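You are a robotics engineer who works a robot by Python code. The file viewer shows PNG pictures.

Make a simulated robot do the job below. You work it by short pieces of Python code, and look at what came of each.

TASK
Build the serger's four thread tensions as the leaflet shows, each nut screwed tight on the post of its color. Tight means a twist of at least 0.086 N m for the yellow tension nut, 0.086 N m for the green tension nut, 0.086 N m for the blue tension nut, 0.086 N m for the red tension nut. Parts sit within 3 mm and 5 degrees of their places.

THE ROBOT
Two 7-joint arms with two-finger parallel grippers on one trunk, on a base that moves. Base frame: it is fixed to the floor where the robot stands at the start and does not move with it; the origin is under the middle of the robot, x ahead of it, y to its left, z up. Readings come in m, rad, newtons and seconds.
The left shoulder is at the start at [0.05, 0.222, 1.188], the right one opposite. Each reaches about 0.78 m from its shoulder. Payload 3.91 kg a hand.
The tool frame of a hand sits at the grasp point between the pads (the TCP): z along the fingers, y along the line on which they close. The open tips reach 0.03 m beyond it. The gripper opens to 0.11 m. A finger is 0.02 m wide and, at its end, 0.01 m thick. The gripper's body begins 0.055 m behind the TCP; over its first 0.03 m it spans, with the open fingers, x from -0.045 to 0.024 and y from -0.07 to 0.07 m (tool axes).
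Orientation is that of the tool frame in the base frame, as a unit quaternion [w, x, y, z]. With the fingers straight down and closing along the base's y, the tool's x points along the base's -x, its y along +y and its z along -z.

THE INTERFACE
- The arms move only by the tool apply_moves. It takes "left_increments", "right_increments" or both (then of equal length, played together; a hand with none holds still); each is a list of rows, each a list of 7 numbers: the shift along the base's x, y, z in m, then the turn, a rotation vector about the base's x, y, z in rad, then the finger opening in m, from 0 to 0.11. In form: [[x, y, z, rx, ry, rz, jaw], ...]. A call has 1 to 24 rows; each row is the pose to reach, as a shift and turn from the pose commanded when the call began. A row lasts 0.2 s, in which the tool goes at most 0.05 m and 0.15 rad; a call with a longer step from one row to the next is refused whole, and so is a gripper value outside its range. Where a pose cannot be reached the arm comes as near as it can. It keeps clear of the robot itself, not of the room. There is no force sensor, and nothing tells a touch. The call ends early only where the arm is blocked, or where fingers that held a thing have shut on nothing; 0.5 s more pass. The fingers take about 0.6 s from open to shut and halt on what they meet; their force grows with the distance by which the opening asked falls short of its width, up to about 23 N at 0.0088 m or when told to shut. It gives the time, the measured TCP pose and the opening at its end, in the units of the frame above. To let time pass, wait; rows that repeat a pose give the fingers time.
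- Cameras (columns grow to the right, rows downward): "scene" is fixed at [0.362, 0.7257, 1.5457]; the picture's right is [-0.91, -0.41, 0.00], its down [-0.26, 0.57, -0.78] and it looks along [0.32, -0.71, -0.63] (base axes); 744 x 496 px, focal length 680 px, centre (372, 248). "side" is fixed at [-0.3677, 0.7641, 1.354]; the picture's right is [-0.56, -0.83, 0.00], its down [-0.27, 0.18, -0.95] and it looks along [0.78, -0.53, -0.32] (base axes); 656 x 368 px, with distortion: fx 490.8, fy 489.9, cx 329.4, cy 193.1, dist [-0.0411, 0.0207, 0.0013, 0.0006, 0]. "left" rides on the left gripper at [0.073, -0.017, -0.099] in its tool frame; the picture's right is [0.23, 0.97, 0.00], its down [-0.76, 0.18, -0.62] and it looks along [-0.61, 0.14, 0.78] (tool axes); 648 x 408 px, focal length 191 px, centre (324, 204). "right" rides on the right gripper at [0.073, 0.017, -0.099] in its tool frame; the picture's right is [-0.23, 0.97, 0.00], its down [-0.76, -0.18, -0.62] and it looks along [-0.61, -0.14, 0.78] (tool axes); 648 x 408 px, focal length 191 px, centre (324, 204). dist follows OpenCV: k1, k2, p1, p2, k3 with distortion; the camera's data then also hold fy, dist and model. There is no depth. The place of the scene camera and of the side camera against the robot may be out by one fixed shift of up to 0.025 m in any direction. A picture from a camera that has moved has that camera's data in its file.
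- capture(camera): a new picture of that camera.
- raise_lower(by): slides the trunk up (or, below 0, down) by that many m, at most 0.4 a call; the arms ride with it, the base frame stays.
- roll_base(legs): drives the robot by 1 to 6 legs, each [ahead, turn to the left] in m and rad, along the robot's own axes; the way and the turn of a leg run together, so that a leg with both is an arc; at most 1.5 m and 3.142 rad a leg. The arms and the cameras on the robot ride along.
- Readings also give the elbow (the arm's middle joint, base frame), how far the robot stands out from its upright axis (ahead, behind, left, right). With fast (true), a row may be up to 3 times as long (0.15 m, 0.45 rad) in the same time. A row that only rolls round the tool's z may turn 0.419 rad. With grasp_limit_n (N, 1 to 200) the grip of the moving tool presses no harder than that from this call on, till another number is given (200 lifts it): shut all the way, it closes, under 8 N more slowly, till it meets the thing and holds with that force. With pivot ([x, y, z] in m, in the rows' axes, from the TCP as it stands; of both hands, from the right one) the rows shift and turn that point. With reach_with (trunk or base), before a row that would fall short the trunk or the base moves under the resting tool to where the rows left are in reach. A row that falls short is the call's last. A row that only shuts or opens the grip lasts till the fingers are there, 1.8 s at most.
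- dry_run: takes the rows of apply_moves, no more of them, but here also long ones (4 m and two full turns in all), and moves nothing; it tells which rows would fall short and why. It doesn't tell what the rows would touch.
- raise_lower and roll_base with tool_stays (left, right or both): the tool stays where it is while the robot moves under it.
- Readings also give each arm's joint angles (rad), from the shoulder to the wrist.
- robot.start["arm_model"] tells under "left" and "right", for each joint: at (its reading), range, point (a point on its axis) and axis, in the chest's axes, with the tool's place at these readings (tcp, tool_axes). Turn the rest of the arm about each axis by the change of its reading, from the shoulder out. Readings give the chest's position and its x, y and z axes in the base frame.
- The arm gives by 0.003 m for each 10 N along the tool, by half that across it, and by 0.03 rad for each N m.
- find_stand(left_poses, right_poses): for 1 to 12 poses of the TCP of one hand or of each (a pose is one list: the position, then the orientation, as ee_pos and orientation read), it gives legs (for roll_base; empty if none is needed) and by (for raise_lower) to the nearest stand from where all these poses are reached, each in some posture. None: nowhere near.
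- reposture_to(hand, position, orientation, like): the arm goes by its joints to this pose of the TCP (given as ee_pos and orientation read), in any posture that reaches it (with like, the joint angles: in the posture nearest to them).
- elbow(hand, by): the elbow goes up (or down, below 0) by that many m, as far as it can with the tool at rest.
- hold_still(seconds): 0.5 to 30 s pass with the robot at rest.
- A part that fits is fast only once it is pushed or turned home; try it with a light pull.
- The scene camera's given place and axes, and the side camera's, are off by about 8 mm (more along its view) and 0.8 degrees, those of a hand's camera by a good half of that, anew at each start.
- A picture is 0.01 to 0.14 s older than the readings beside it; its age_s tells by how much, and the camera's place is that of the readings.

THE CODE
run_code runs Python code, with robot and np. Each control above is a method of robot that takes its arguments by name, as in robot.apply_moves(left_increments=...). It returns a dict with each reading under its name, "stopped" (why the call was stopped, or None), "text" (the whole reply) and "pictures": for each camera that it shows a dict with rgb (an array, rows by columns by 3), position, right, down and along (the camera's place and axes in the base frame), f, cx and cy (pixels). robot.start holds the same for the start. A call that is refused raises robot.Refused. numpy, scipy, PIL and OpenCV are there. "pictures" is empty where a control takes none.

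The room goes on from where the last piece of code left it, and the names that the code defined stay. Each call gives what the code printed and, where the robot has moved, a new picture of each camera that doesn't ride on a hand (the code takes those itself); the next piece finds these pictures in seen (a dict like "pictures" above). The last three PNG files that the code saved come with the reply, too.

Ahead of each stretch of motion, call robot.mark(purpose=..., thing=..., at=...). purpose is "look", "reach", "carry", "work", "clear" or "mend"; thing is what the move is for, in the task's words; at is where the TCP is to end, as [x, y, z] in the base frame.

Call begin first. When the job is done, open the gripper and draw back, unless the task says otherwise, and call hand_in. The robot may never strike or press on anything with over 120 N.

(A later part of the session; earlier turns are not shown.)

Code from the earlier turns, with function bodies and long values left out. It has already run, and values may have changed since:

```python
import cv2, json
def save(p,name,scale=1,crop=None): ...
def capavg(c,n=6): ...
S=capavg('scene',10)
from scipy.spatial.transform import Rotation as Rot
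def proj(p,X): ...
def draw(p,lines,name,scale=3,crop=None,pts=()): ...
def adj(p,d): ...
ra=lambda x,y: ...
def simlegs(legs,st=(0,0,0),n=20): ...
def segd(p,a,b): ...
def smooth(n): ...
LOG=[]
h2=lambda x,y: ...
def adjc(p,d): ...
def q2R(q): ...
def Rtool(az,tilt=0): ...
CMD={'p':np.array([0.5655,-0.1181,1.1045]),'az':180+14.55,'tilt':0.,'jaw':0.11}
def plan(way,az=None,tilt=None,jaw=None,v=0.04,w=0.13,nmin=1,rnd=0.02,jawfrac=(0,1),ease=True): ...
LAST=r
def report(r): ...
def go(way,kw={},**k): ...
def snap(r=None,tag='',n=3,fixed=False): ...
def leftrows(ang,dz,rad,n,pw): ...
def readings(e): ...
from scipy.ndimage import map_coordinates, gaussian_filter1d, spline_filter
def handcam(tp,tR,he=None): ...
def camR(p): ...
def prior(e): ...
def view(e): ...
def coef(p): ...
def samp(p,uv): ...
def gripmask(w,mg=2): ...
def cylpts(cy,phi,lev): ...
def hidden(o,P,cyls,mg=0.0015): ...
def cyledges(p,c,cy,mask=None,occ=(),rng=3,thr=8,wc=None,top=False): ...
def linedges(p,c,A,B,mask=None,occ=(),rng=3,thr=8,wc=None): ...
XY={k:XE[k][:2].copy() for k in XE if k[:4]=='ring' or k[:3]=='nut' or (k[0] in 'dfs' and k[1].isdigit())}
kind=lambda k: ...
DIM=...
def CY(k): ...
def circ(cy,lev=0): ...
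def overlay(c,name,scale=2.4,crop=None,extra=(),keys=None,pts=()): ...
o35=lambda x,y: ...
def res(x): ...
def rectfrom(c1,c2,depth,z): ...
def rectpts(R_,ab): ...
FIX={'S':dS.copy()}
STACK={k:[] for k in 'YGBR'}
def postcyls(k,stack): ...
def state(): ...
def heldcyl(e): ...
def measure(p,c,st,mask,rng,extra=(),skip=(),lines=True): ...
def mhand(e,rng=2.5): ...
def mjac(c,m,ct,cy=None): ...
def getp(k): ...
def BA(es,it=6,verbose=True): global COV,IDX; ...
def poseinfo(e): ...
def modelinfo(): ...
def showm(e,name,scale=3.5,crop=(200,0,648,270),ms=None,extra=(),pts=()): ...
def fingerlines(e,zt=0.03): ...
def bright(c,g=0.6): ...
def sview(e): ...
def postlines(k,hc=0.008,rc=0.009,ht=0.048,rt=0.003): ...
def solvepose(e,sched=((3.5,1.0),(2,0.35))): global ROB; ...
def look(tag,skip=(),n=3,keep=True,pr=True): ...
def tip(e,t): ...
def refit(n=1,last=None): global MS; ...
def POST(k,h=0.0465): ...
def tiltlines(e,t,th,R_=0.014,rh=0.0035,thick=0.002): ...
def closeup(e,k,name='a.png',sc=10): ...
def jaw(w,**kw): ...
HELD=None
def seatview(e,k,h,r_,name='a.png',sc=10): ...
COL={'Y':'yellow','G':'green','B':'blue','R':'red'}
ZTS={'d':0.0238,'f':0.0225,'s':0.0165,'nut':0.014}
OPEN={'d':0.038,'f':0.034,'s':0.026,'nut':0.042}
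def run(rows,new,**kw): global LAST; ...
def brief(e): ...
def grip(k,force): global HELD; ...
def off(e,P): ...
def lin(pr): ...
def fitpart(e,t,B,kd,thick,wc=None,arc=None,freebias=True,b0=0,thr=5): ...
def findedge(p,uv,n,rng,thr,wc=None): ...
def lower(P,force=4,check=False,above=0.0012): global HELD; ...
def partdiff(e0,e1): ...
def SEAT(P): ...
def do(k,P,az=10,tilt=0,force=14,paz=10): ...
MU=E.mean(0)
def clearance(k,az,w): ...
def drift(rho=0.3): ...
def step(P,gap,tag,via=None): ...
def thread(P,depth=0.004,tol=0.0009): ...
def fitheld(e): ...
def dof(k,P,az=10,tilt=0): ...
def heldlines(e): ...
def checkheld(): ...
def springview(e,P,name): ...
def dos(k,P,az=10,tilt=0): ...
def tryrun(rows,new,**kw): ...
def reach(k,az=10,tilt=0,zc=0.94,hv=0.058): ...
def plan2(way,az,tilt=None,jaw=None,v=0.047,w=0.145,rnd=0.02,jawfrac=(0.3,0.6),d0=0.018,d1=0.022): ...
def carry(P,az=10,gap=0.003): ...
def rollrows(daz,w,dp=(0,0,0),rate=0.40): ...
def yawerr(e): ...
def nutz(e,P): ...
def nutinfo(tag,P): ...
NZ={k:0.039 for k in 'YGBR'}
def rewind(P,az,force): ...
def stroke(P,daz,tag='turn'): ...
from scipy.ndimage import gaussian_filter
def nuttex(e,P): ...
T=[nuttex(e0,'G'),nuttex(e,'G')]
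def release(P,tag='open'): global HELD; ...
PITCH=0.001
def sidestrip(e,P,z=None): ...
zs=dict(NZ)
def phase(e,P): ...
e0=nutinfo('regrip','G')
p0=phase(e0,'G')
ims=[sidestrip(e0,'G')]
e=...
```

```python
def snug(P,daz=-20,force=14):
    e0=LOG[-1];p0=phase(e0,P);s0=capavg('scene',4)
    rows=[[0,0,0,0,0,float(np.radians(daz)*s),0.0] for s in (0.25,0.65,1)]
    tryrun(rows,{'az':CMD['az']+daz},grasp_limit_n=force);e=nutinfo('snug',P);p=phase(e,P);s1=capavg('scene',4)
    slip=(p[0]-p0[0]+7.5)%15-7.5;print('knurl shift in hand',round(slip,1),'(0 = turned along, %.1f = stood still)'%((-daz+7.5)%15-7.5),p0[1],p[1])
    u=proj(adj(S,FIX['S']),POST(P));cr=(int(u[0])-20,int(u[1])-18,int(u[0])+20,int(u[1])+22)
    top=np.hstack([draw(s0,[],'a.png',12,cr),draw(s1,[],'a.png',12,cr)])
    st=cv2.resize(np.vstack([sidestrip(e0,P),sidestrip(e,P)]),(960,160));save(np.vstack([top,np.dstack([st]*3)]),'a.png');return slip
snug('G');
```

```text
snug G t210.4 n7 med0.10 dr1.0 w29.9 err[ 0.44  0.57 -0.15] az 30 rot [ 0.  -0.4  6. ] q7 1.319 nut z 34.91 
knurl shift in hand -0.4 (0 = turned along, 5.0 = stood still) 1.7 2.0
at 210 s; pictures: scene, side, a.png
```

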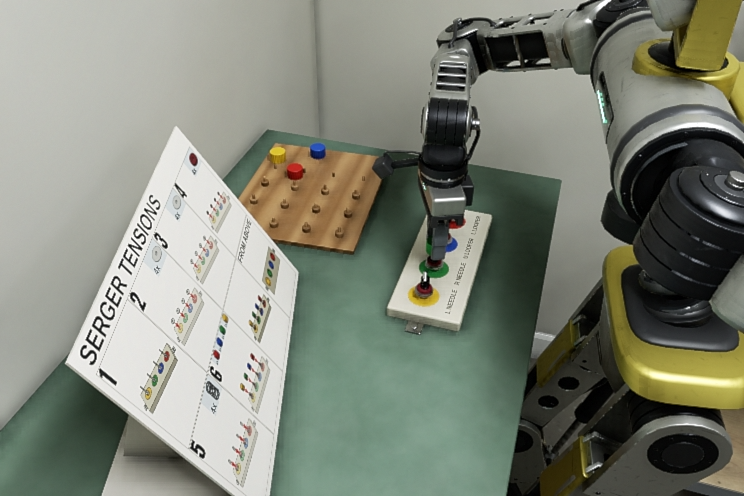

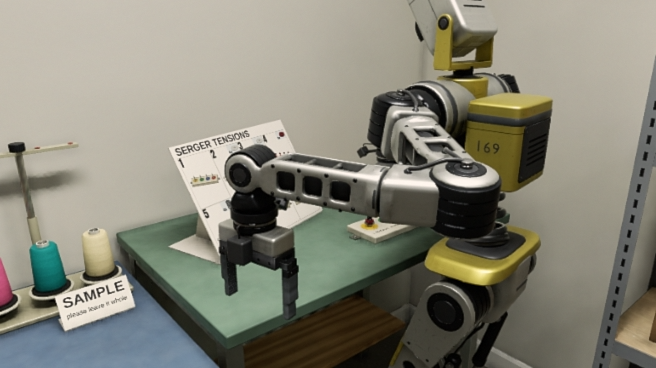

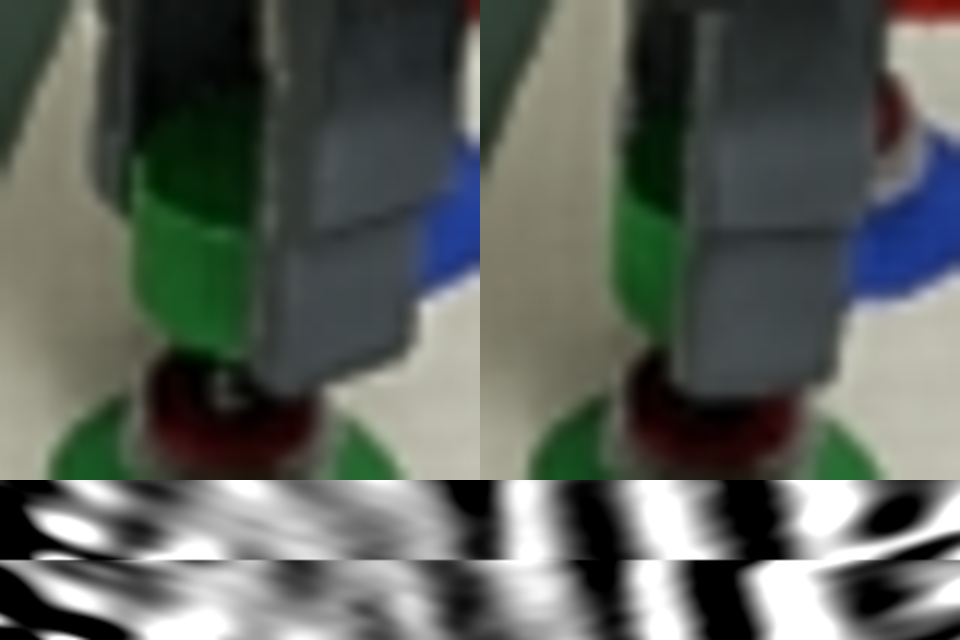

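```python
def ribs(e,xy,z,deg,r_=0.0148):
    c=view(e);a=np.radians(deg);h=np.linspace(0.005,0.015,20)
    Pw=np.stack([xy[0]+r_*np.cos(a)[None]+0*h[:,None],xy[1]+r_*np.sin(a)[None]+0*h[:,None],z+h[:,None]+0*a[None]],-1)
    v=np.log(samp(e['p'],proj(c,Pw)).mean(2)+3).mean(0);return v-gaussian_filter1d(v,12)
for tag,k in (('at d13','nutY'),('at d12','nutG'),('at d12','nutB'),('at f3','nutY'),('at d11','nutR'),('at d11','nutG')):
    x=[y for y in LOG if y['tag']==tag][-1];o=view(x)['position'];a0=np.degrees(np.arctan2(*(o[:2]-XY[k])[::-1]));deg=a0+np.arange(-50,50,0.5)
    v=ribs(x,XY[k],DIM['nut'][0]-0.02,deg)*np.hanning(len(deg))**.5;Ns=np.arange(12,50,0.25);A=[abs((v*np.exp(1j*n*np.radians(deg))).mean()) for n in Ns];print(tag,k,Ns[np.argmax(A)],round(max(A)*100,2))
ims=[]
for x in LOG[-4:]:
    nutz(x,'G');ims.append(draw(bright(view(x),0.7),[],'a.png',14,(303,154,353,184)))
save(np.vstack([np.hstack(ims[:2]),np.hstack(ims[2:])]),'a.png')
```

```text
at d13 nutY 20.0 2.38
at d12 nutG 19.5 3.67
at d12 nutB 21.5 1.99
at f3 nutY 19.25 1.55
at d11 nutR 18.25 1.15
at d11 nutG 19.5 2.7
at 210 s; pictures: a.png
```

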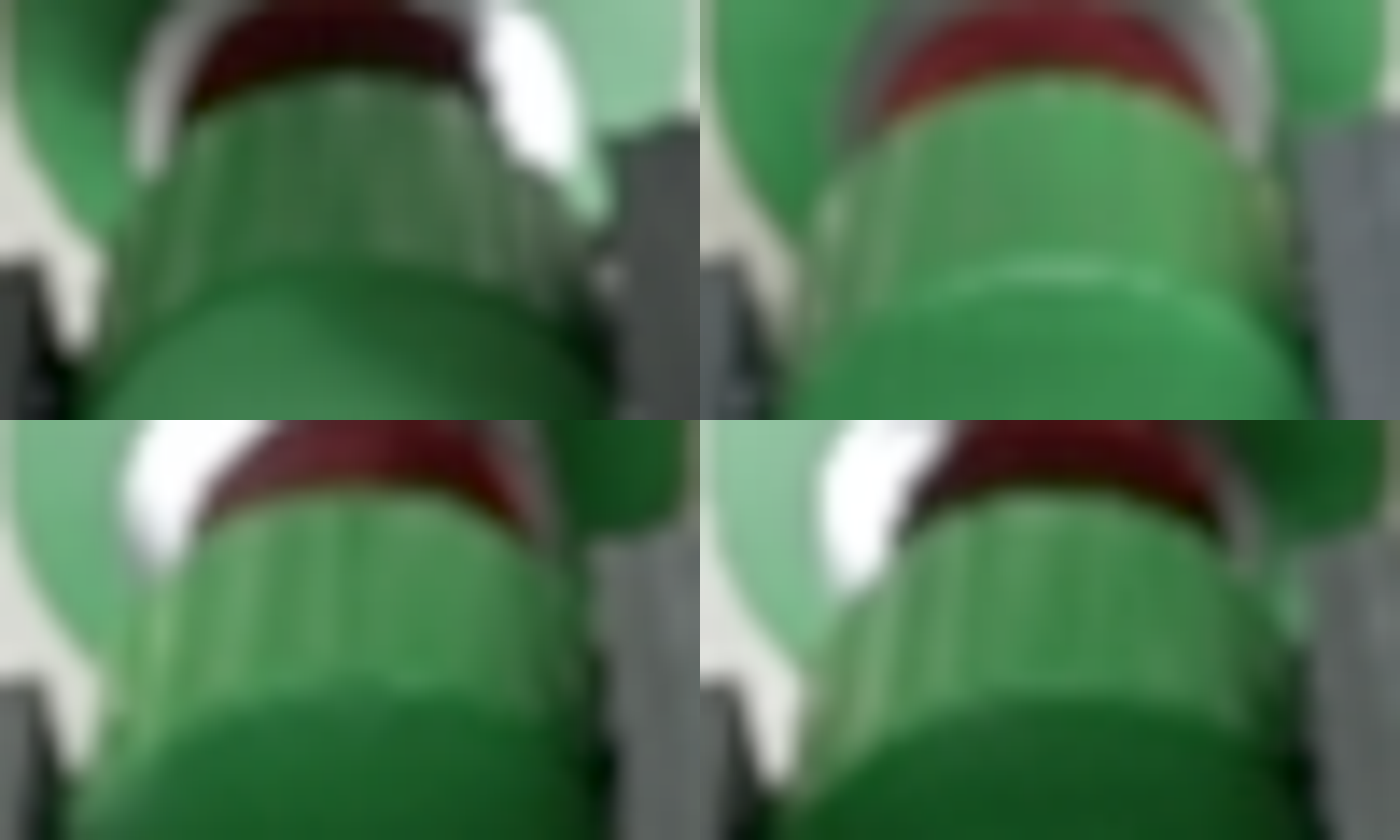

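```python
def phase(e,P):
    deg=np.arange(-52,40,0.5);v=ribs(e,XY['ring'+P],NZ[P]+DIM['ring'][0],float(e['cmd']['az'])+deg);w=np.hanning(len(deg))**0.5
    z_=(v*w*np.exp(2j*np.pi*deg/18)).sum()/w.sum();return round(float(np.angle(z_)/2/np.pi*18),1),round(float(abs(z_))*100,1)
print([phase(x,'G') for x in LOG[-4:]])
def snug(P,daz=-9,force=14):
    e0=LOG[-1];p0=phase(e0,P)
    rows=[[0,0,0,0,0,float(np.radians(daz)*s),0.0] for s in (0.5,1)]
    tryrun(rows,{'az':CMD['az']+daz},grasp_limit_n=force);e=nutinfo('snug',P);p=phase(e,P)
    slip=(p[0]-p0[0]+4.5)%18-4.5;print('knurl shift in hand',round(slip,1),'(0 = turned along, %.1f = stood still)'%(-daz%18),p0,p)
    st=cv2.resize(np.vstack([sidestrip(e0,P),sidestrip(e,P)]),(960,200));save(st,'a.png');return slip
snug('G');
```

```text
[(2.8, 2.1), (2.7, 0.9), (-5.8, 2.4), (-7.2, 2.1)]
snug G t211.0 n7 med0.11 dr1.2 w29.4 err[ 0.82  0.61 -0.16] az 21 rot [ 0.  -0.4  7.3] q7 1.468 nut z 34.84 
knurl shift in hand 9.8 (0 = turned along, 9.0 = stood still) (-7.2, 2.1) (2.6, 2.0)
at 211 s; pictures: scene, side, a.png
```

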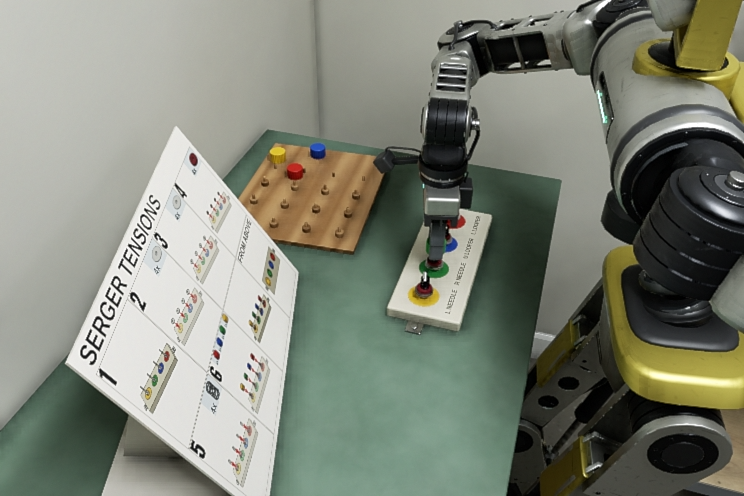

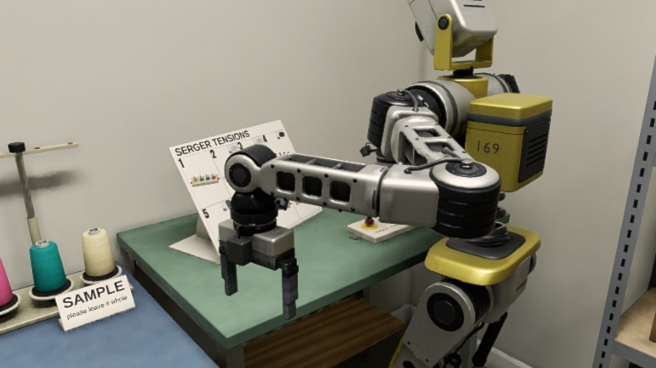

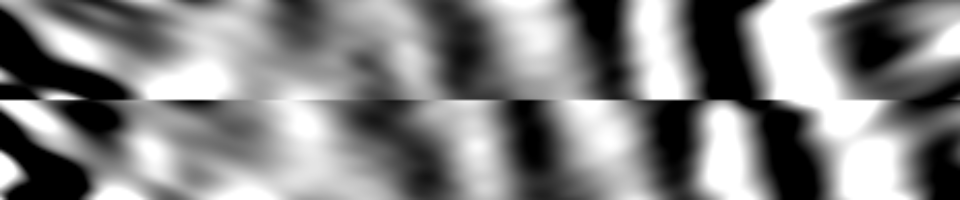

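```python
def pull(P):
    z0=LOG[-1]['tp'][2];go([CMD['p']+[0,0,0.0025]]);e=nutinfo('pull',P);print('  hand rose',round((e['tp'][2]-z0)*1e3,2))
pull('G')
robot.mark(purpose='clear',thing='green tension nut',at=[float(x) for x in CMD['p']])
release('G','done')
```

```text
pull G t211.4 n7 med0.10 dr0.8 w29.4 err[ 0.82  0.64 -2.67] az 21 rot [-0.8 -1.1  1.6] q7 1.473 nut z 34.88 
  hand rose -0.01
  let go: spring-back mrad [ 0.7 -0.8 -0.8] shift [0.32 0.01 2.39] dq [4. 0. 4. 2. 5. 4. 2.] nut z 34.86
at 212 s; pictures: scene, side
```

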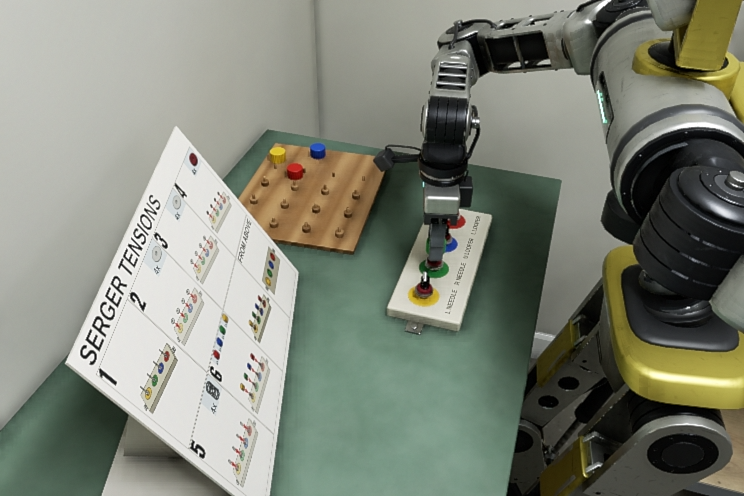

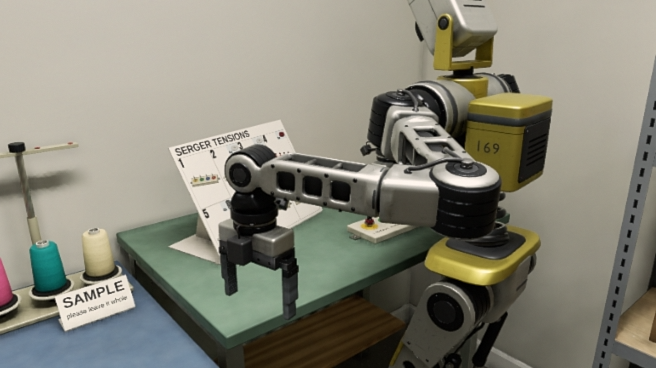

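```python
def seat(P):
    e=LOG[-1]
    for i in range(4):
        o=off(e,P)
        if np.linalg.norm(o[:2])<0.0008*(1+0.1*i): break
        e=step(P,0.0014,'align')
    else: raise RuntimeError('not aligned')
    e=step(P,-0.003,'enter',via=0.0008 if np.linalg.norm(o[:2])>0.0005 else None)
    assert checkheld()<0.0007 and (e['tp']-CMD['p']-MU)[2]<0.0018
    d=-off(e,P)+[0,0,-0.0095]+(e['tp']-CMD['p']-MU)*[.5,.5,1];go([CMD['p']+d],nmin=2)
    e=nutinfo('on thread',P);assert checkheld()<0.0007 and abs(off(e,P)[2]+0.0076)<0.0007
reach('nutB',125);g=grip('nutB',14);e=carry('B',258);assert HELD['dis']<0.0008
seat('B');closeup(LOG[-1],'B',sc=6)
```

```text
at nutB t215.5 n6 med0.26 dr0.6 w39.9 err[ 0.57  0.7  -0.37] part in tool [-0.4  -0.53 15.41]
grip nutB t216.3 n5 med0.29 dr1.1 w29.4 err[ 1.19 -0.18  0.46] part in tool [ 1.07 -0.01 15.34]
held: model [ 1.07 -0.01 15.34] grip [ 0.88 -0.  ] -0.11 0.11 hover [0.73 0.15] 0.04 0.12
hover B t220.1 n8 med0.18 dr0.6 w29.4 err[-0.62 -0.05 -0.11] off [-0.7   0.03  3.67] sd [0.0454 0.0826 0.1191 0.8757 0.472  0.3036]
enter B t221.0 n9 med0.18 dr0.4 w29.4 err[-0.74  0.77 -1.23] move [ 0.42 -0.08 -6.47] off [-0.4   0.74 -3.91]
shift in fingers [-0.11 -0.1  -0.  ] -0.02
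on thread B t221.6 n9 med0.18 dr0.8 w29.4 err[-0.29  0.55  0.86] az 258 rot [-1.8 -4.9 -1.8] q7 -2.763 nut z 39.06 ('by hand', array([-0.07,  0.12, 38.64]))
shift in fingers [-0.11 -0.12 -0.  ] -0.07
at 222 s; pictures: scene, side, a.png
```

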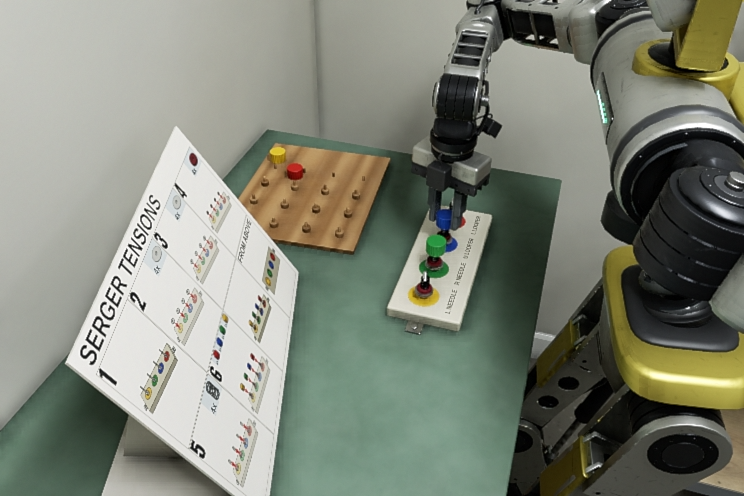

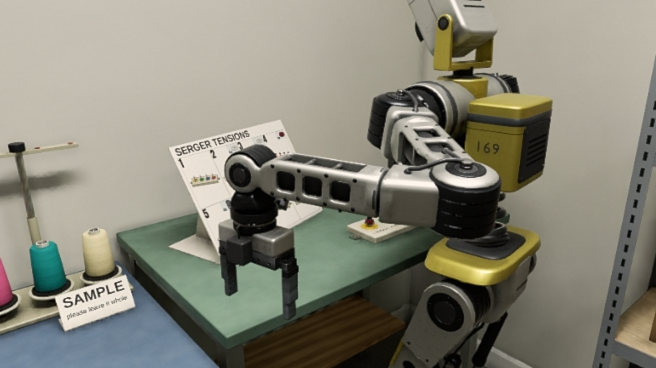

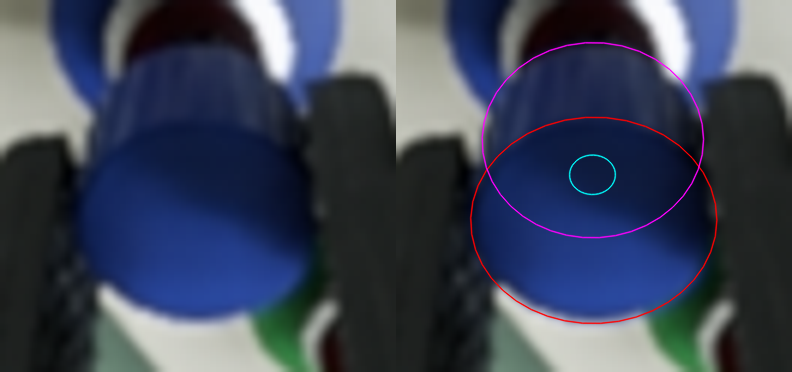

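```python
def first(P,daz):
    robot.mark(purpose='work',thing=f'screw the {COL[P]} tension nut tight',at=[float(x) for x in CMD['p']-[0,0,0.003]])
    t0=Rtool(CMD['az']).apply(HELD['t']*[1,0,0]);rows=rollrows(daz,0,(0,0,-0.0004))
    for r_ in rows: r_[:2]=[float(x) for x in (t0-Rot.from_rotvec([0,0,r_[5]]).apply(t0))[:2]]
    try: tryrun(rows,{'az':CMD['az']+daz,'p':CMD['p']+rows[-1][:3]},grasp_limit_n=10)
    except robot.Refused as x:
        print('refused',x);tryrun(rollrows(daz,0),{'az':CMD['az']+daz},grasp_limit_n=10)
    return nutinfo('turn1',P)
def rewind(P,az,force):
    global HELD
    dp=np.r_[XY['ring'+P]-MU[:2]-CMD['p'][:2],0]
    rows=[[0,0,0,0,0,0,0.040]]+rollrows(az-CMD['az'],0.040,dp)
    rows.append(rows[-1][:6]+[0.0]);tryrun(rows,{'az':az,'jaw':0.0,'p':CMD['p']+dp},grasp_limit_n=force);HELD=None
    if len(STACK[P])<5: STACK[P].append('nut')
    assert LAST['right_width']>0.027
def screw(P,hi,lo):
    z=NZ[P];tot=CMD['az']-lo;first(P,lo-CMD['az']);assert z-NZ[P]>0.0005
    for i in range(3):
        z=NZ[P];rewind(P,hi,10);stroke(P,lo-hi);tot+=hi-lo;assert z-NZ[P]>0.0005
    print('turned',tot);return tot
tot=screw('B',262,-68)
```

```text
turn1 B t225.2 n6 med0.12 dr0.7 w29.5 err[0.07 0.37 0.25] az -68 rot [4.5 2.1 0. ] q7 2.784 nut z 37.99 ('by hand', array([ 0.19, -0.01, 37.62]))
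turn B t233.8 n7 med0.16 dr0.7 w29.1 err[ 0.9  -0.78 -0.43] az -68 rot [-0.6 -1.8  1.9] q7 2.782 nut z 37.04 
turn B t242.3 n7 med0.15 dr0.4 w29.2 err[ 0.71 -0.37 -0.32] az -68 rot [-0.1  0.5 -1.7] q7 2.786 nut z 36.05 
turn B t251.4 n6 med0.14 dr0.8 w29.6 err[ 0.88 -0.53 -0.62] az -68 rot [1.3 3.9 0. ] q7 2.779 nut z 35.08 
turned 1316
at 251 s; pictures: scene, side
```

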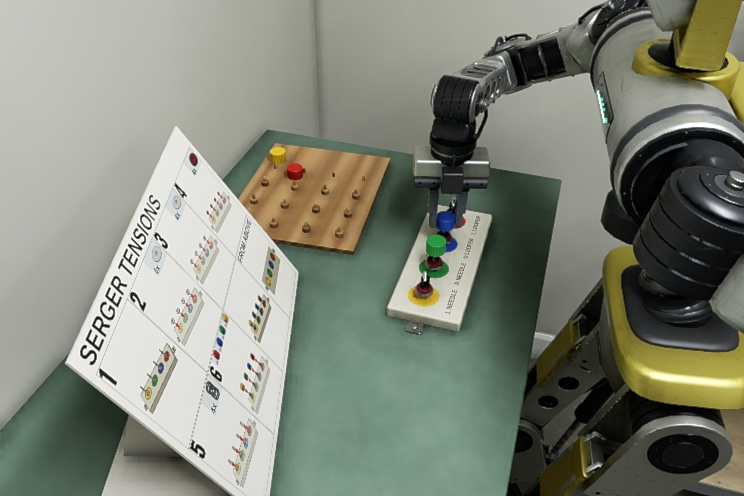

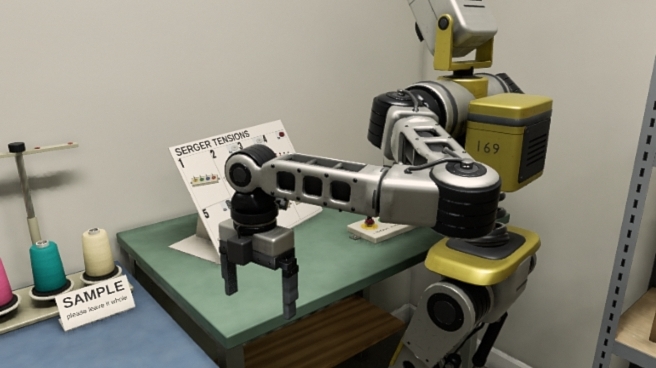

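```python
def finish(P,daz,end=40):
    global PITCH
    rewind(P,end+daz,14);stroke(P,-daz);return snug(P)
s_=finish('B',160)
```

```text
turn B t257.5 n7 med0.09 dr1.0 w29.5 err[-0.2  -0.17 -0.12] az 40 rot [-1.  -2.6  4.4] q7 0.965 nut z 35.06 
snug B t258.3 n7 med0.12 dr0.6 w29.1 err[ 0.46  0.35 -0.06] az 31 rot [ 1.2 -1.9  1.9] q7 1.119 nut z 35.04 
knurl shift in hand 9.4 (0 = turned along, 9.0 = stood still) (-2.4, 2.2) (7.0, 2.0)
at 258 s; pictures: scene, side, a.png
```

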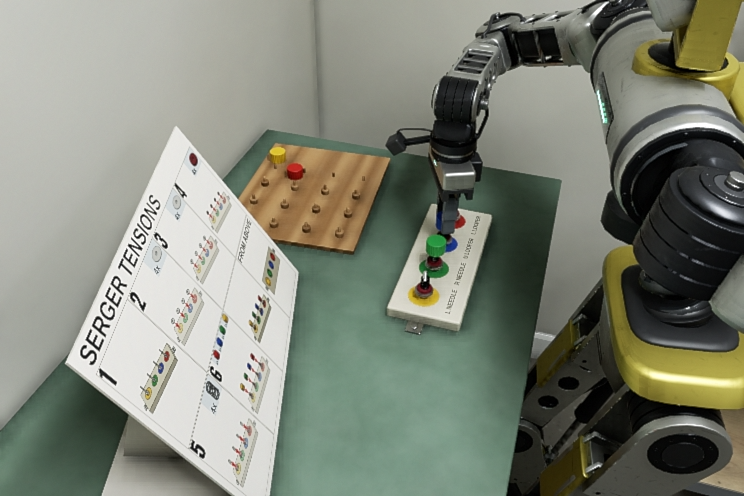

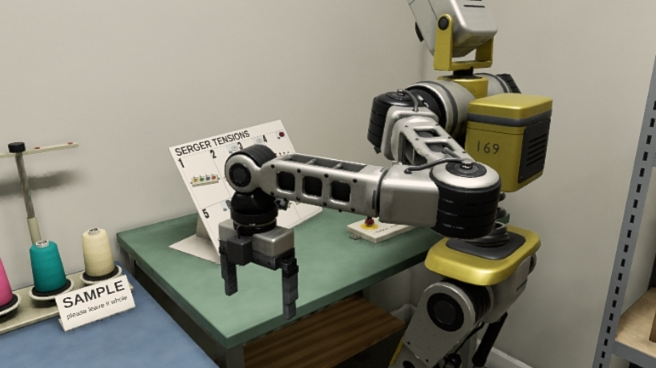

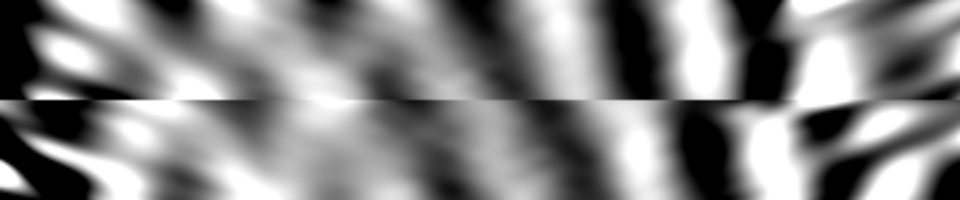

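```python
def done(P):
    pull(P);assert abs(NZ[P]-0.035)<0.0006
    robot.mark(purpose='clear',thing=COL[P]+' tension nut',at=[float(x) for x in CMD['p']]);release(P,'done')
done('B')
print([(az,clearance('nutR',az,0.041).item()) for az in range(60,105,5)]);OPEN['nut']=0.040
reach('nutR',80);g=grip('nutR',14);e=carry('R',250);assert HELD['dis']<0.0008
showm(e,'b.png',2.0,(0,0,648,280))
seat('R');closeup(LOG[-1],'R',sc=6)
```

```text
pull B t258.6 n7 med0.10 dr0.6 w29.0 err[ 0.5   0.32 -2.54] az 31 rot [ 0.7 -1.8 -0.6] q7 1.121 nut z 35.08 
  hand rose 0.03
  let go: spring-back mrad [0.5 0.2 0.4] shift [-0.13  0.07  3.3 ] dq [ 5.  0.  5.  3. 11.  5.  3.] nut z 34.95
[(60, 5.5), (65, 7.8), (70, 10.4), (75, 12.6), (80, 11.0), (85, 9.5), (90, 7.9), (95, 6.3), (100, 4.7)]
at nutR t261.9 n7 med0.15 dr0.2 w40.1 err[1.9  0.6  0.31] part in tool [-0.81 -1.53 16.09]
grip nutR t262.7 n5 med0.16 dr0.9 w29.2 err[1.95 0.87 0.09] part in tool [-0.26 -0.02 14.28]
held: model [-0.26 -0.02 14.28] grip [-0.02  0.19] 0.0 0.12 hover [0.03 0.07] -0.09 0.1
hover R t267.5 n7 med0.16 dr0.8 w29.0 err[ 0.47 -0.48 -0.74] off [ 0.19 -0.8   3.04] sd [0.0504 0.072  0.0947 0.6763 0.5886 0.2976]
align R t267.8 n7 med0.16 dr0.5 w29.0 err[ 0.58 -1.18 -0.01] move [-0.14  0.62 -1.63] off [ 0.15 -0.86  2.15]
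enter R t268.7 n7 med0.17 dr1.2 w29.0 err[ 0.44 -0.9  -0.  ] move [-0.07  0.48 -4.91] off [-0.06 -0.11 -2.76]
shift in fingers [ 0.08 -0.08 -0.  ] -0.08
on thread R t269.3 n7 med0.17 dr0.8 w29.0 err[ 0.19 -0.32  1.44] az 250 rot [ 1.7 -1.5 -1.9] q7 -2.868 nut z 39.04 ('by hand', array([-0.2 ,  0.09, 39.22]))
shift in fingers [ 0.18 -0.04  0.  ] -0.08
at 269 s; pictures: scene, side, b.png, a.png
```

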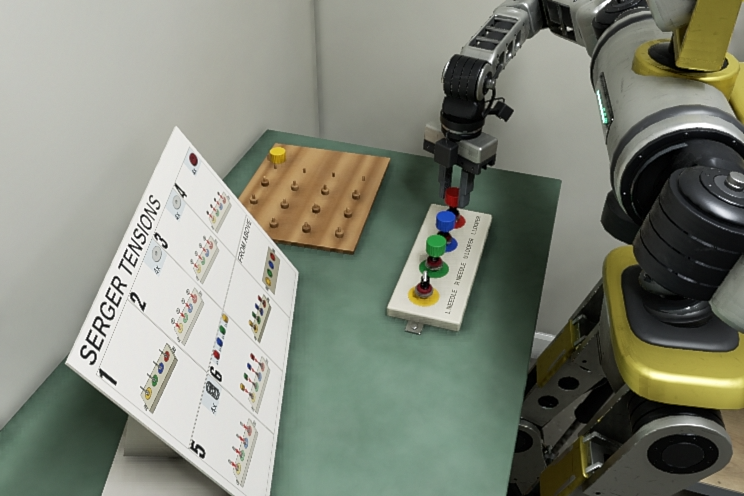

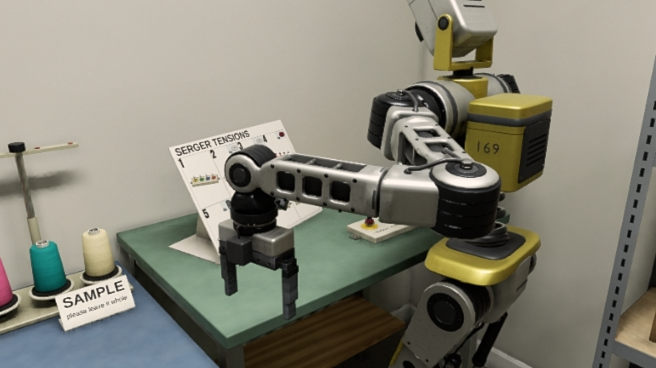

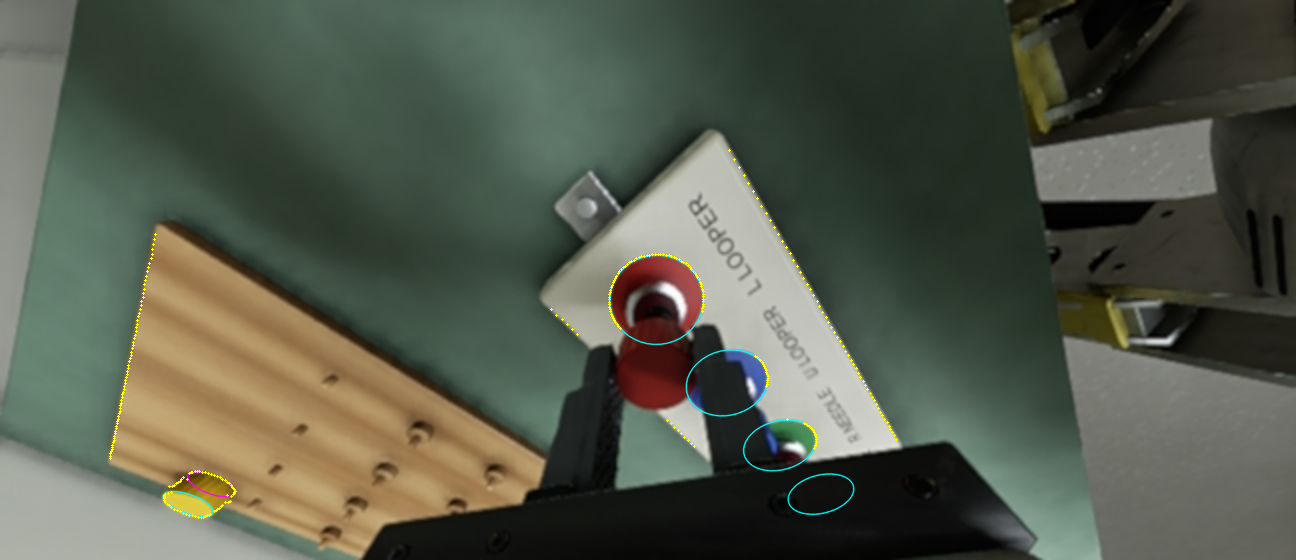

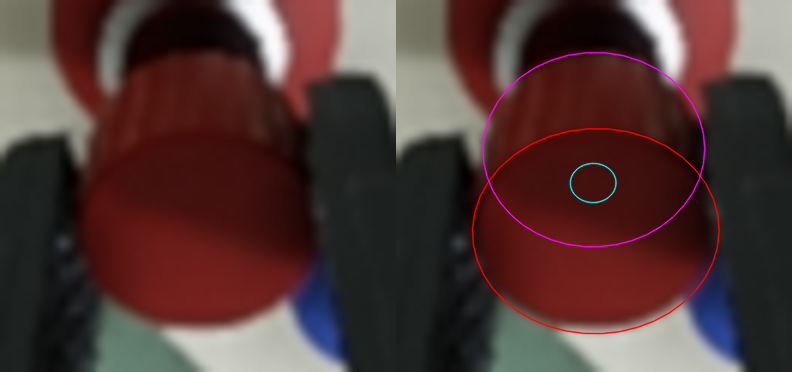

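```python
tot=screw('R',250,-80)
s_=finish('R',150)
```

```text
turn1 R t273.0 n5 med0.09 dr0.6 w29.3 err[ 0.47 -0.23  0.31] az -80 rot [ 3.2  2.9 -6.7] q7 2.84 nut z 37.99 ('by hand', array([ 0.02,  0.14, 37.69]))
turn R t281.7 n5 med0.08 dr1.0 w29.2 err[ 0.52 -0.33 -0.32] az -80 rot [-3.3 -2.2 -6.7] q7 2.845 nut z 37.05 
turn R t290.4 n5 med0.10 dr0.7 w29.0 err[ 0.64 -0.31 -1.08] az -80 rot [ 2.6  1.4 -3.9] q7 2.836 nut z 36.1 
turn R t299.0 n5 med0.10 dr0.5 w29.1 err[ 0.58  0.12 -0.46] az -80 rot [ 1.6  2.1 -6. ] q7 2.838 nut z 35.14 
turned 1320
turn R t305.3 n7 med0.10 dr0.5 w29.0 err[ 0.57  0.4  -0.37] az 40 rot [-0.9  1.6  8. ] q7 0.761 nut z 34.97 
snug R t306.0 n7 med0.09 dr0.6 w28.9 err[ 0.48  0.27 -0.4 ] az 31 rot [-0.7  1.6 10.5] q7 0.913 nut z 34.89 
knurl shift in hand 3.7 (0 = turned along, 9.0 = stood still) (4.8, 2.0) (8.5, 2.0)
at 306 s; pictures: scene, side, a.png
```

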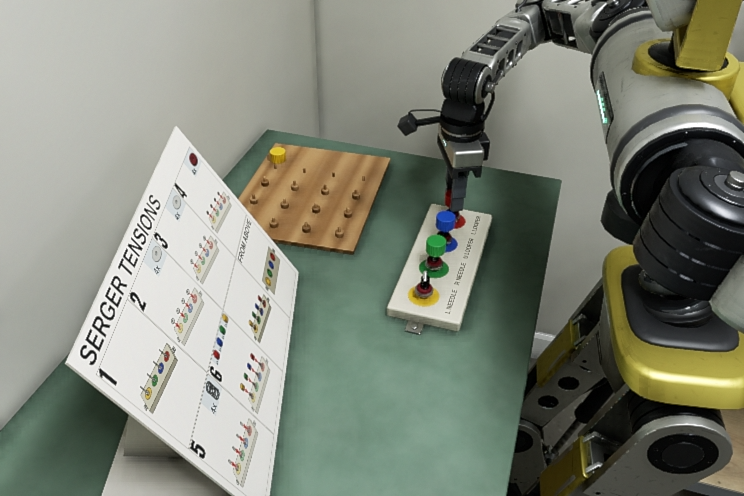

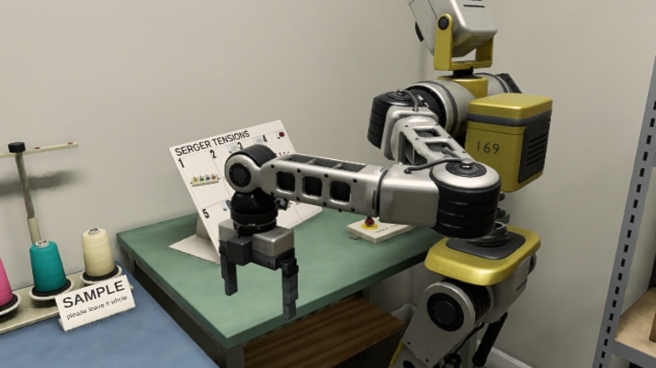

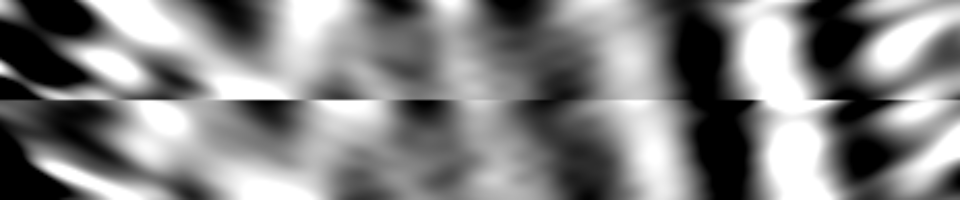

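```python
s_=snug('R')
if s_>6.5: done('R')
sh=np.array(LAST['chest position'])+np.array(LAST['chest axes']).T@[0.05,-0.2222,0];print(sh,np.linalg.norm(XY['nutY']-sh[:2]),LAST['robot x, y, heading'])
print([(az,clearance('nutY',az,0.041).item()) for az in range(60,165,10)])
```

```text
snug R t307.0 n7 med0.10 dr0.8 w29.1 err[ 1.19  0.56 -0.33] az 22 rot [-0.8  1.   5.5] q7 1.072 nut z 35.05 
knurl shift in hand 7.6 (0 = turned along, 9.0 = stood still) (8.5, 2.0) (-1.9, 1.5)
pull R t307.3 n7 med0.10 dr0.7 w28.9 err[ 1.19  0.51 -2.85] az 22 rot [-0.9  1.4  3.6] q7 1.073 nut z 35.06 
  hand rose -0.02
  let go: spring-back mrad [0.4 0.3 0. ] shift [0.09 0.11 3.28] dq [ 5.  2.  5.  4. 11.  4.  0.] nut z 34.91
[ 0.4031 -0.2407  1.1887] 0.5892004865465972 [0.3005, -0.0377, 0.25]
[(60, 7.1), (70, 11.1), (80, 14.2), (90, 17.0), (100, 20.1), (110, 23.3), (120, 20.4), (130, 17.3), (140, 14.5), (150, 11.3), (160, 7.5)]
at 308 s; pictures: scene, side, a.png
```

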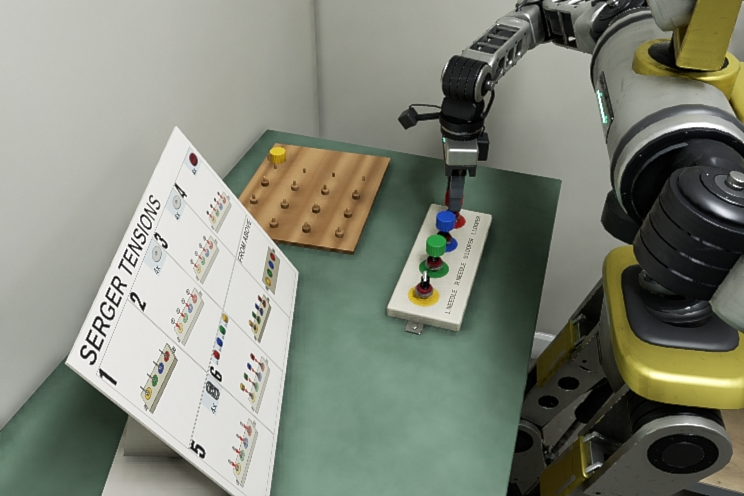

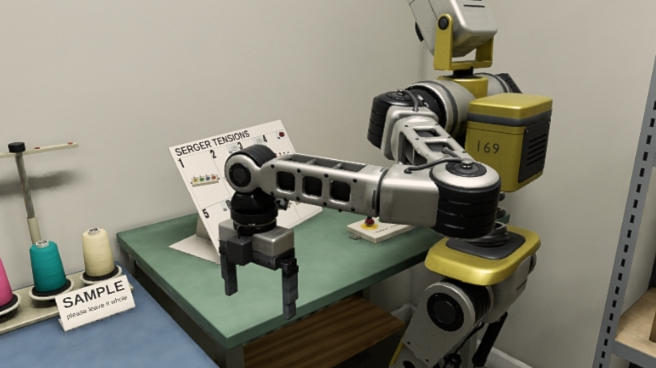

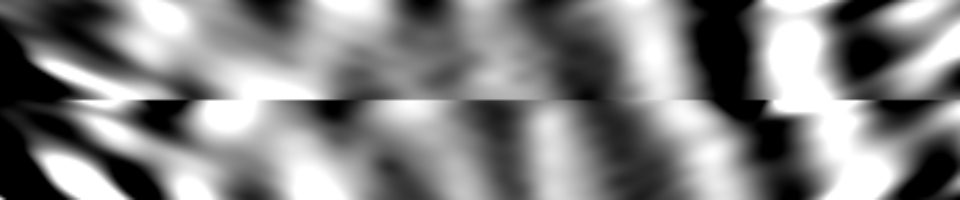

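```python
leg=[0.012,0.11];x0=np.array([0.299,-0.0377,0.2536]);x1=simlegs([leg],x0)[-1]
R2=lambda a:np.array([[np.cos(a),-np.sin(a)],[np.sin(a),np.cos(a)]])
pre=x0[:2]+R2(-leg[1])@(XY['nutY']-x1[:2]);print(pre,np.linalg.norm(pre-sh[:2]))
robot.mark(purpose='reach',thing='yellow tension nut on the board',at=[float(XY['nutY'][0]),float(XY['nutY'][1]),0.863])
tryrun(*plan2([np.r_[CMD['p'][:2],0.942],np.r_[pre,0.905]],112,d1=0))
ea=look('stretch',keep=False)
r=robot.roll_base(legs=[leg]);LAST=r;print(r['stopped'],r['robot x, y, heading'],r['right_ee_pos'],r['chest position'])
eb=look('rolled',keep=False,pr=False)
CMD['p']=CMD['p']+eb['tp']-ea['tp'];CMD['az']+=float(np.degrees(Rot.from_matrix(eb['tR']@ea['tR'].T).as_rotvec()[2]));eb['cmd']={k:np.copy(v) for k,v in CMD.items()}
print(poseinfo(eb),CMD);showm(eb,'a.png',2,(0,0,648,280))
```

```text
[ 0.9523 -0.3318] 0.5567687829019101
stretch: n 4 med 0.14 vis-read [-0.3  0.   1.5] [0.5 0.7 0.1] vis-cmd [ 0.38  0.46 -0.64] [ 0.6  2.6 -2.2] sd [0.15 0.11 0.13]
stopped in leg 1: the robot was blocked (the scanner: something stands in the base's way); the commanded pose is now the measured one [0.3005, -0.0372, 0.265] [0.958, -0.3198, 0.9046] [0.3003, -0.0372, 1.1883]
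rolled: n 4 med 0.13 vis-read [-0.1 -0.6  0.6] [ 0.1  0.2 -0.1] vis-cmd [ 0.38  0.46 -0.64] [-1.6 -1.1 -2.2] {'p': array([ 0.9584, -0.321 ,  0.9051]), 'az': 112.82259141712646, 'tilt': 0, 'jaw': 0.04}
at 313 s; pictures: scene, side, a.png
```

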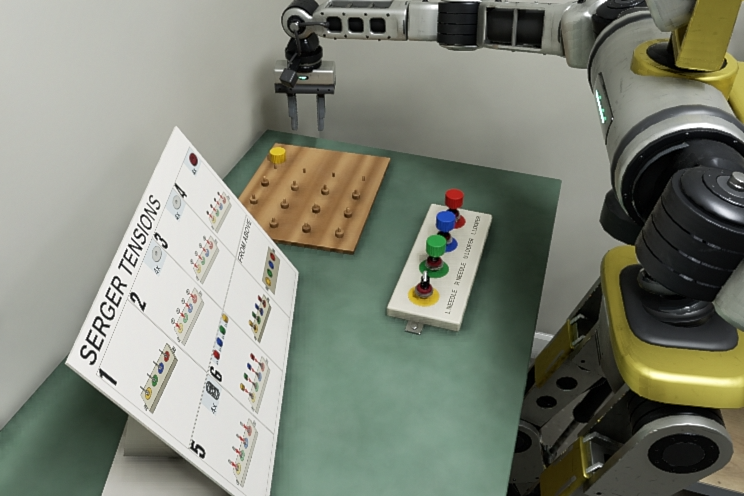

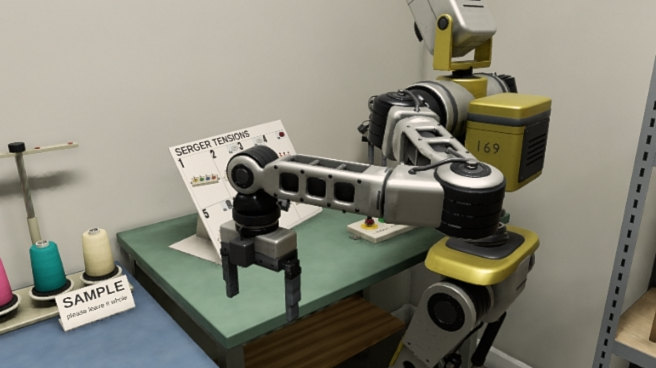

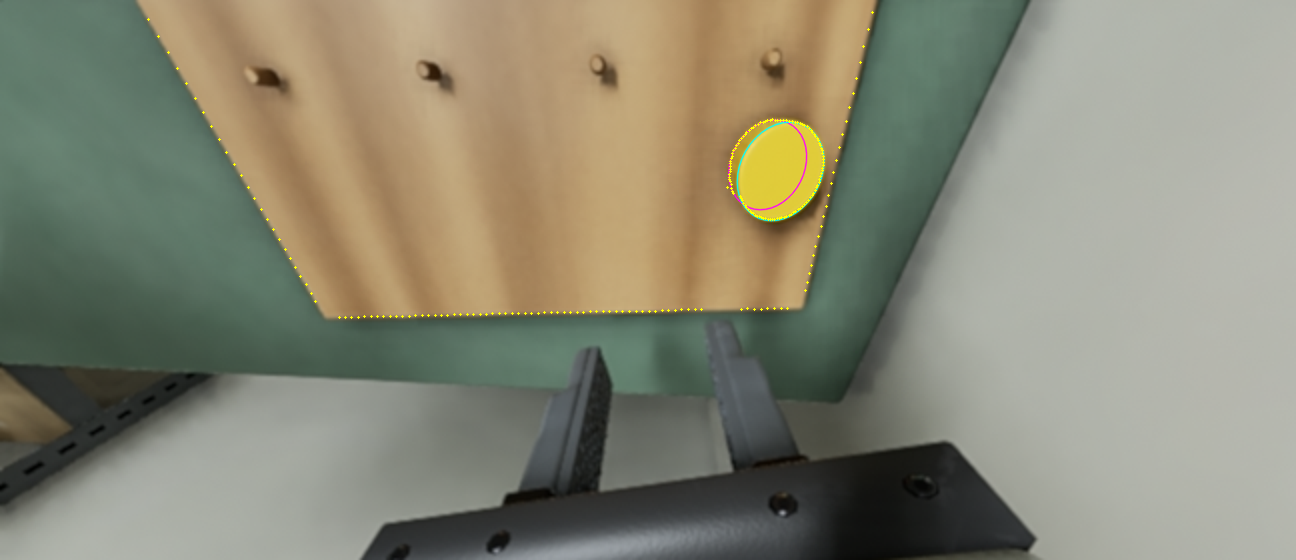

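```python
k='nutY';az,tl=158,-7.5
tgt=CY(k)[:3]-Rtool(az,tl).apply([0,0,0.0155])+[0,0,0.0005]-MU;ZTS['nut']=0.0155
robot.mark(purpose='reach',thing='yellow tension nut on the board',at=[float(x) for x in tgt])
tryrun(*plan2([np.r_[tgt[:2],0.905],tgt],az,tl,rnd=0.015,d0=0,d1=0.04))
e=look('at '+k,pr=False);print(brief(e),'part in tool',np.round(e['tR'].T@(CY(k)[:3]-e['tp'])*1e3,2),LAST['right_joint angles'])
g=grip(k,14);e=carry('Y',262);assert HELD['dis']<0.0008
closeup(e,'Y',sc=6);print(LAST['right_joint angles'])
```

```text
at nutY t315.1 n3 med0.11 dr0.5 w39.9 err[ 0.35 -0.04 -0.89] part in tool [ 0.14  0.16 15.88] [1.244, 0.51, -1.258, 0.506, -1.922, 1.29, -2.489]
grip nutY t315.9 n2 med0.06 dr0.3 w29.0 err[ 0.61 -0.33 -0.71] part in tool [ 0.38  0.17 15.63]
held: model [ 0.38  0.17 15.63] grip [-0.29 -0.02] -0.4 0.15 hover [-0.07  0.06] 0.03 0.07
hover Y t319.1 n6 med0.13 dr0.6 w29.0 err[-0.89  0.07 -1.19] off [-0.98  0.49  2.59] sd [0.0858 0.081  0.0823 0.8806 0.9381 0.4111]
[1.173, 0.513, -1.496, 2.246, -1.988, 1.569, -2.608]
at 319 s; pictures: scene, side, a.png
```

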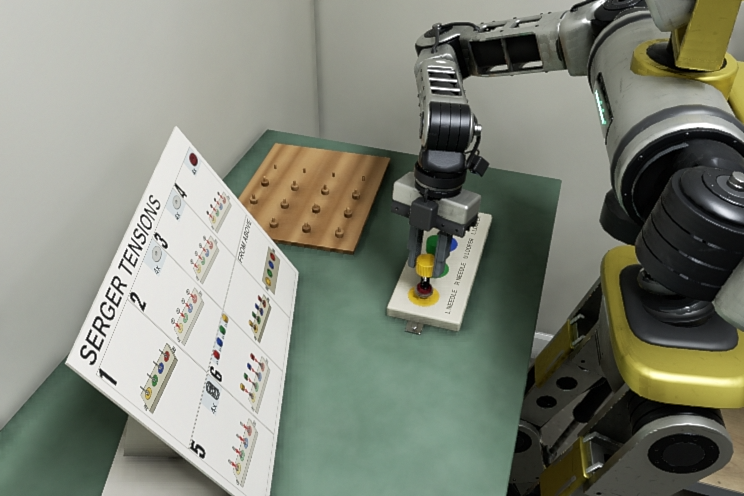

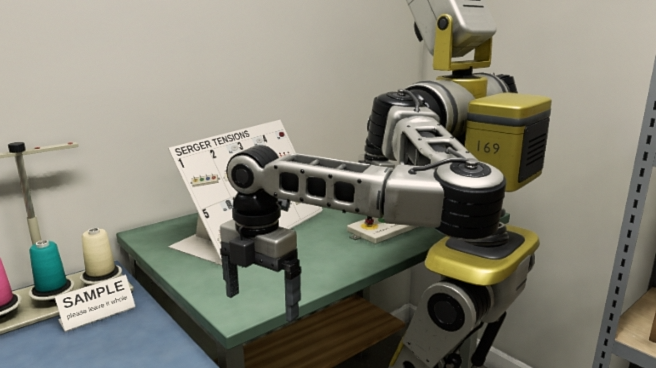

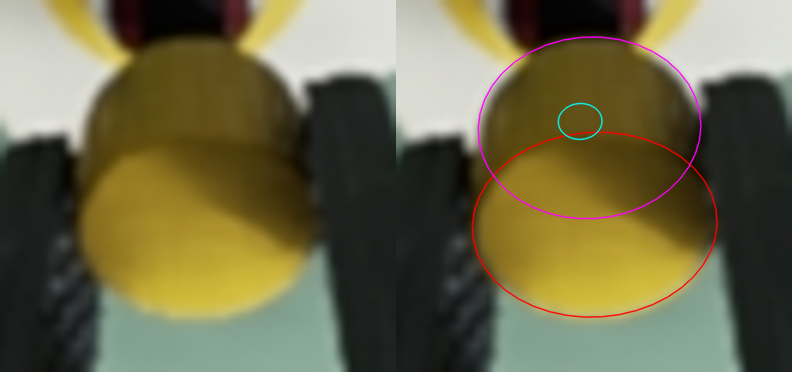

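```python
seat('Y')
robot.mark(purpose='work',thing='screw the yellow tension nut tight',at=[float(x) for x in POST('Y',0.07)])
def cone(P,daz):
    t0=Rtool(CMD['az'],CMD['tilt']).apply(HELD['t']*[1,0,1]);rows=rollrows(daz,0,rate=0.145)
    for r_ in rows: r_[:2]=[float(x) for x in (t0-Rot.from_rotvec([0,0,r_[5]]).apply(t0))[:2]]
    tryrun(rows,{'az':CMD['az']+daz,'p':CMD['p']+rows[-1][:3]},grasp_limit_n=12);return nutinfo('start',P)
e=cone('Y',-180);checkheld();closeup(e,'Y',sc=6)
```

```text
align Y t319.6 n6 med0.15 dr0.3 w29.0 err[-0.25  0.24 -1.71] move [ 0.62 -0.5  -1.31] off [0.27 0.16 0.75]
enter Y t320.3 n6 med0.14 dr0.7 w29.0 err[ 0.34  0.46 -1.4 ] move [-0.44 -0.11 -4.03] off [ 0.43  0.26 -2.96]
shift in fingers [ 0.02  0.05 -0.  ] 0.04
on thread Y t320.8 n5 med0.13 dr0.8 w29.0 err[0.62 0.64 0.76] az 262 rot [ 6.8  1.9 -4.7] q7 -2.618 nut z 39.1 ('by hand', array([ 0.29,  0.38, 38.55]))
shift in fingers [ 0.05  0.03 -0.01] -0.02
start Y t325.8 n2 med0.11 dr0.5 w29.0 err[0.17 0.27 0.54] az 82 rot [-5.2 -1.2 -5.1] q7 0.541 nut z 38.79 ('by hand', array([-0.08, -0.18, 38.33]))
shift in fingers [-0.13  0.01  0.02] -0.0
at 326 s; pictures: scene, side, a.png
```

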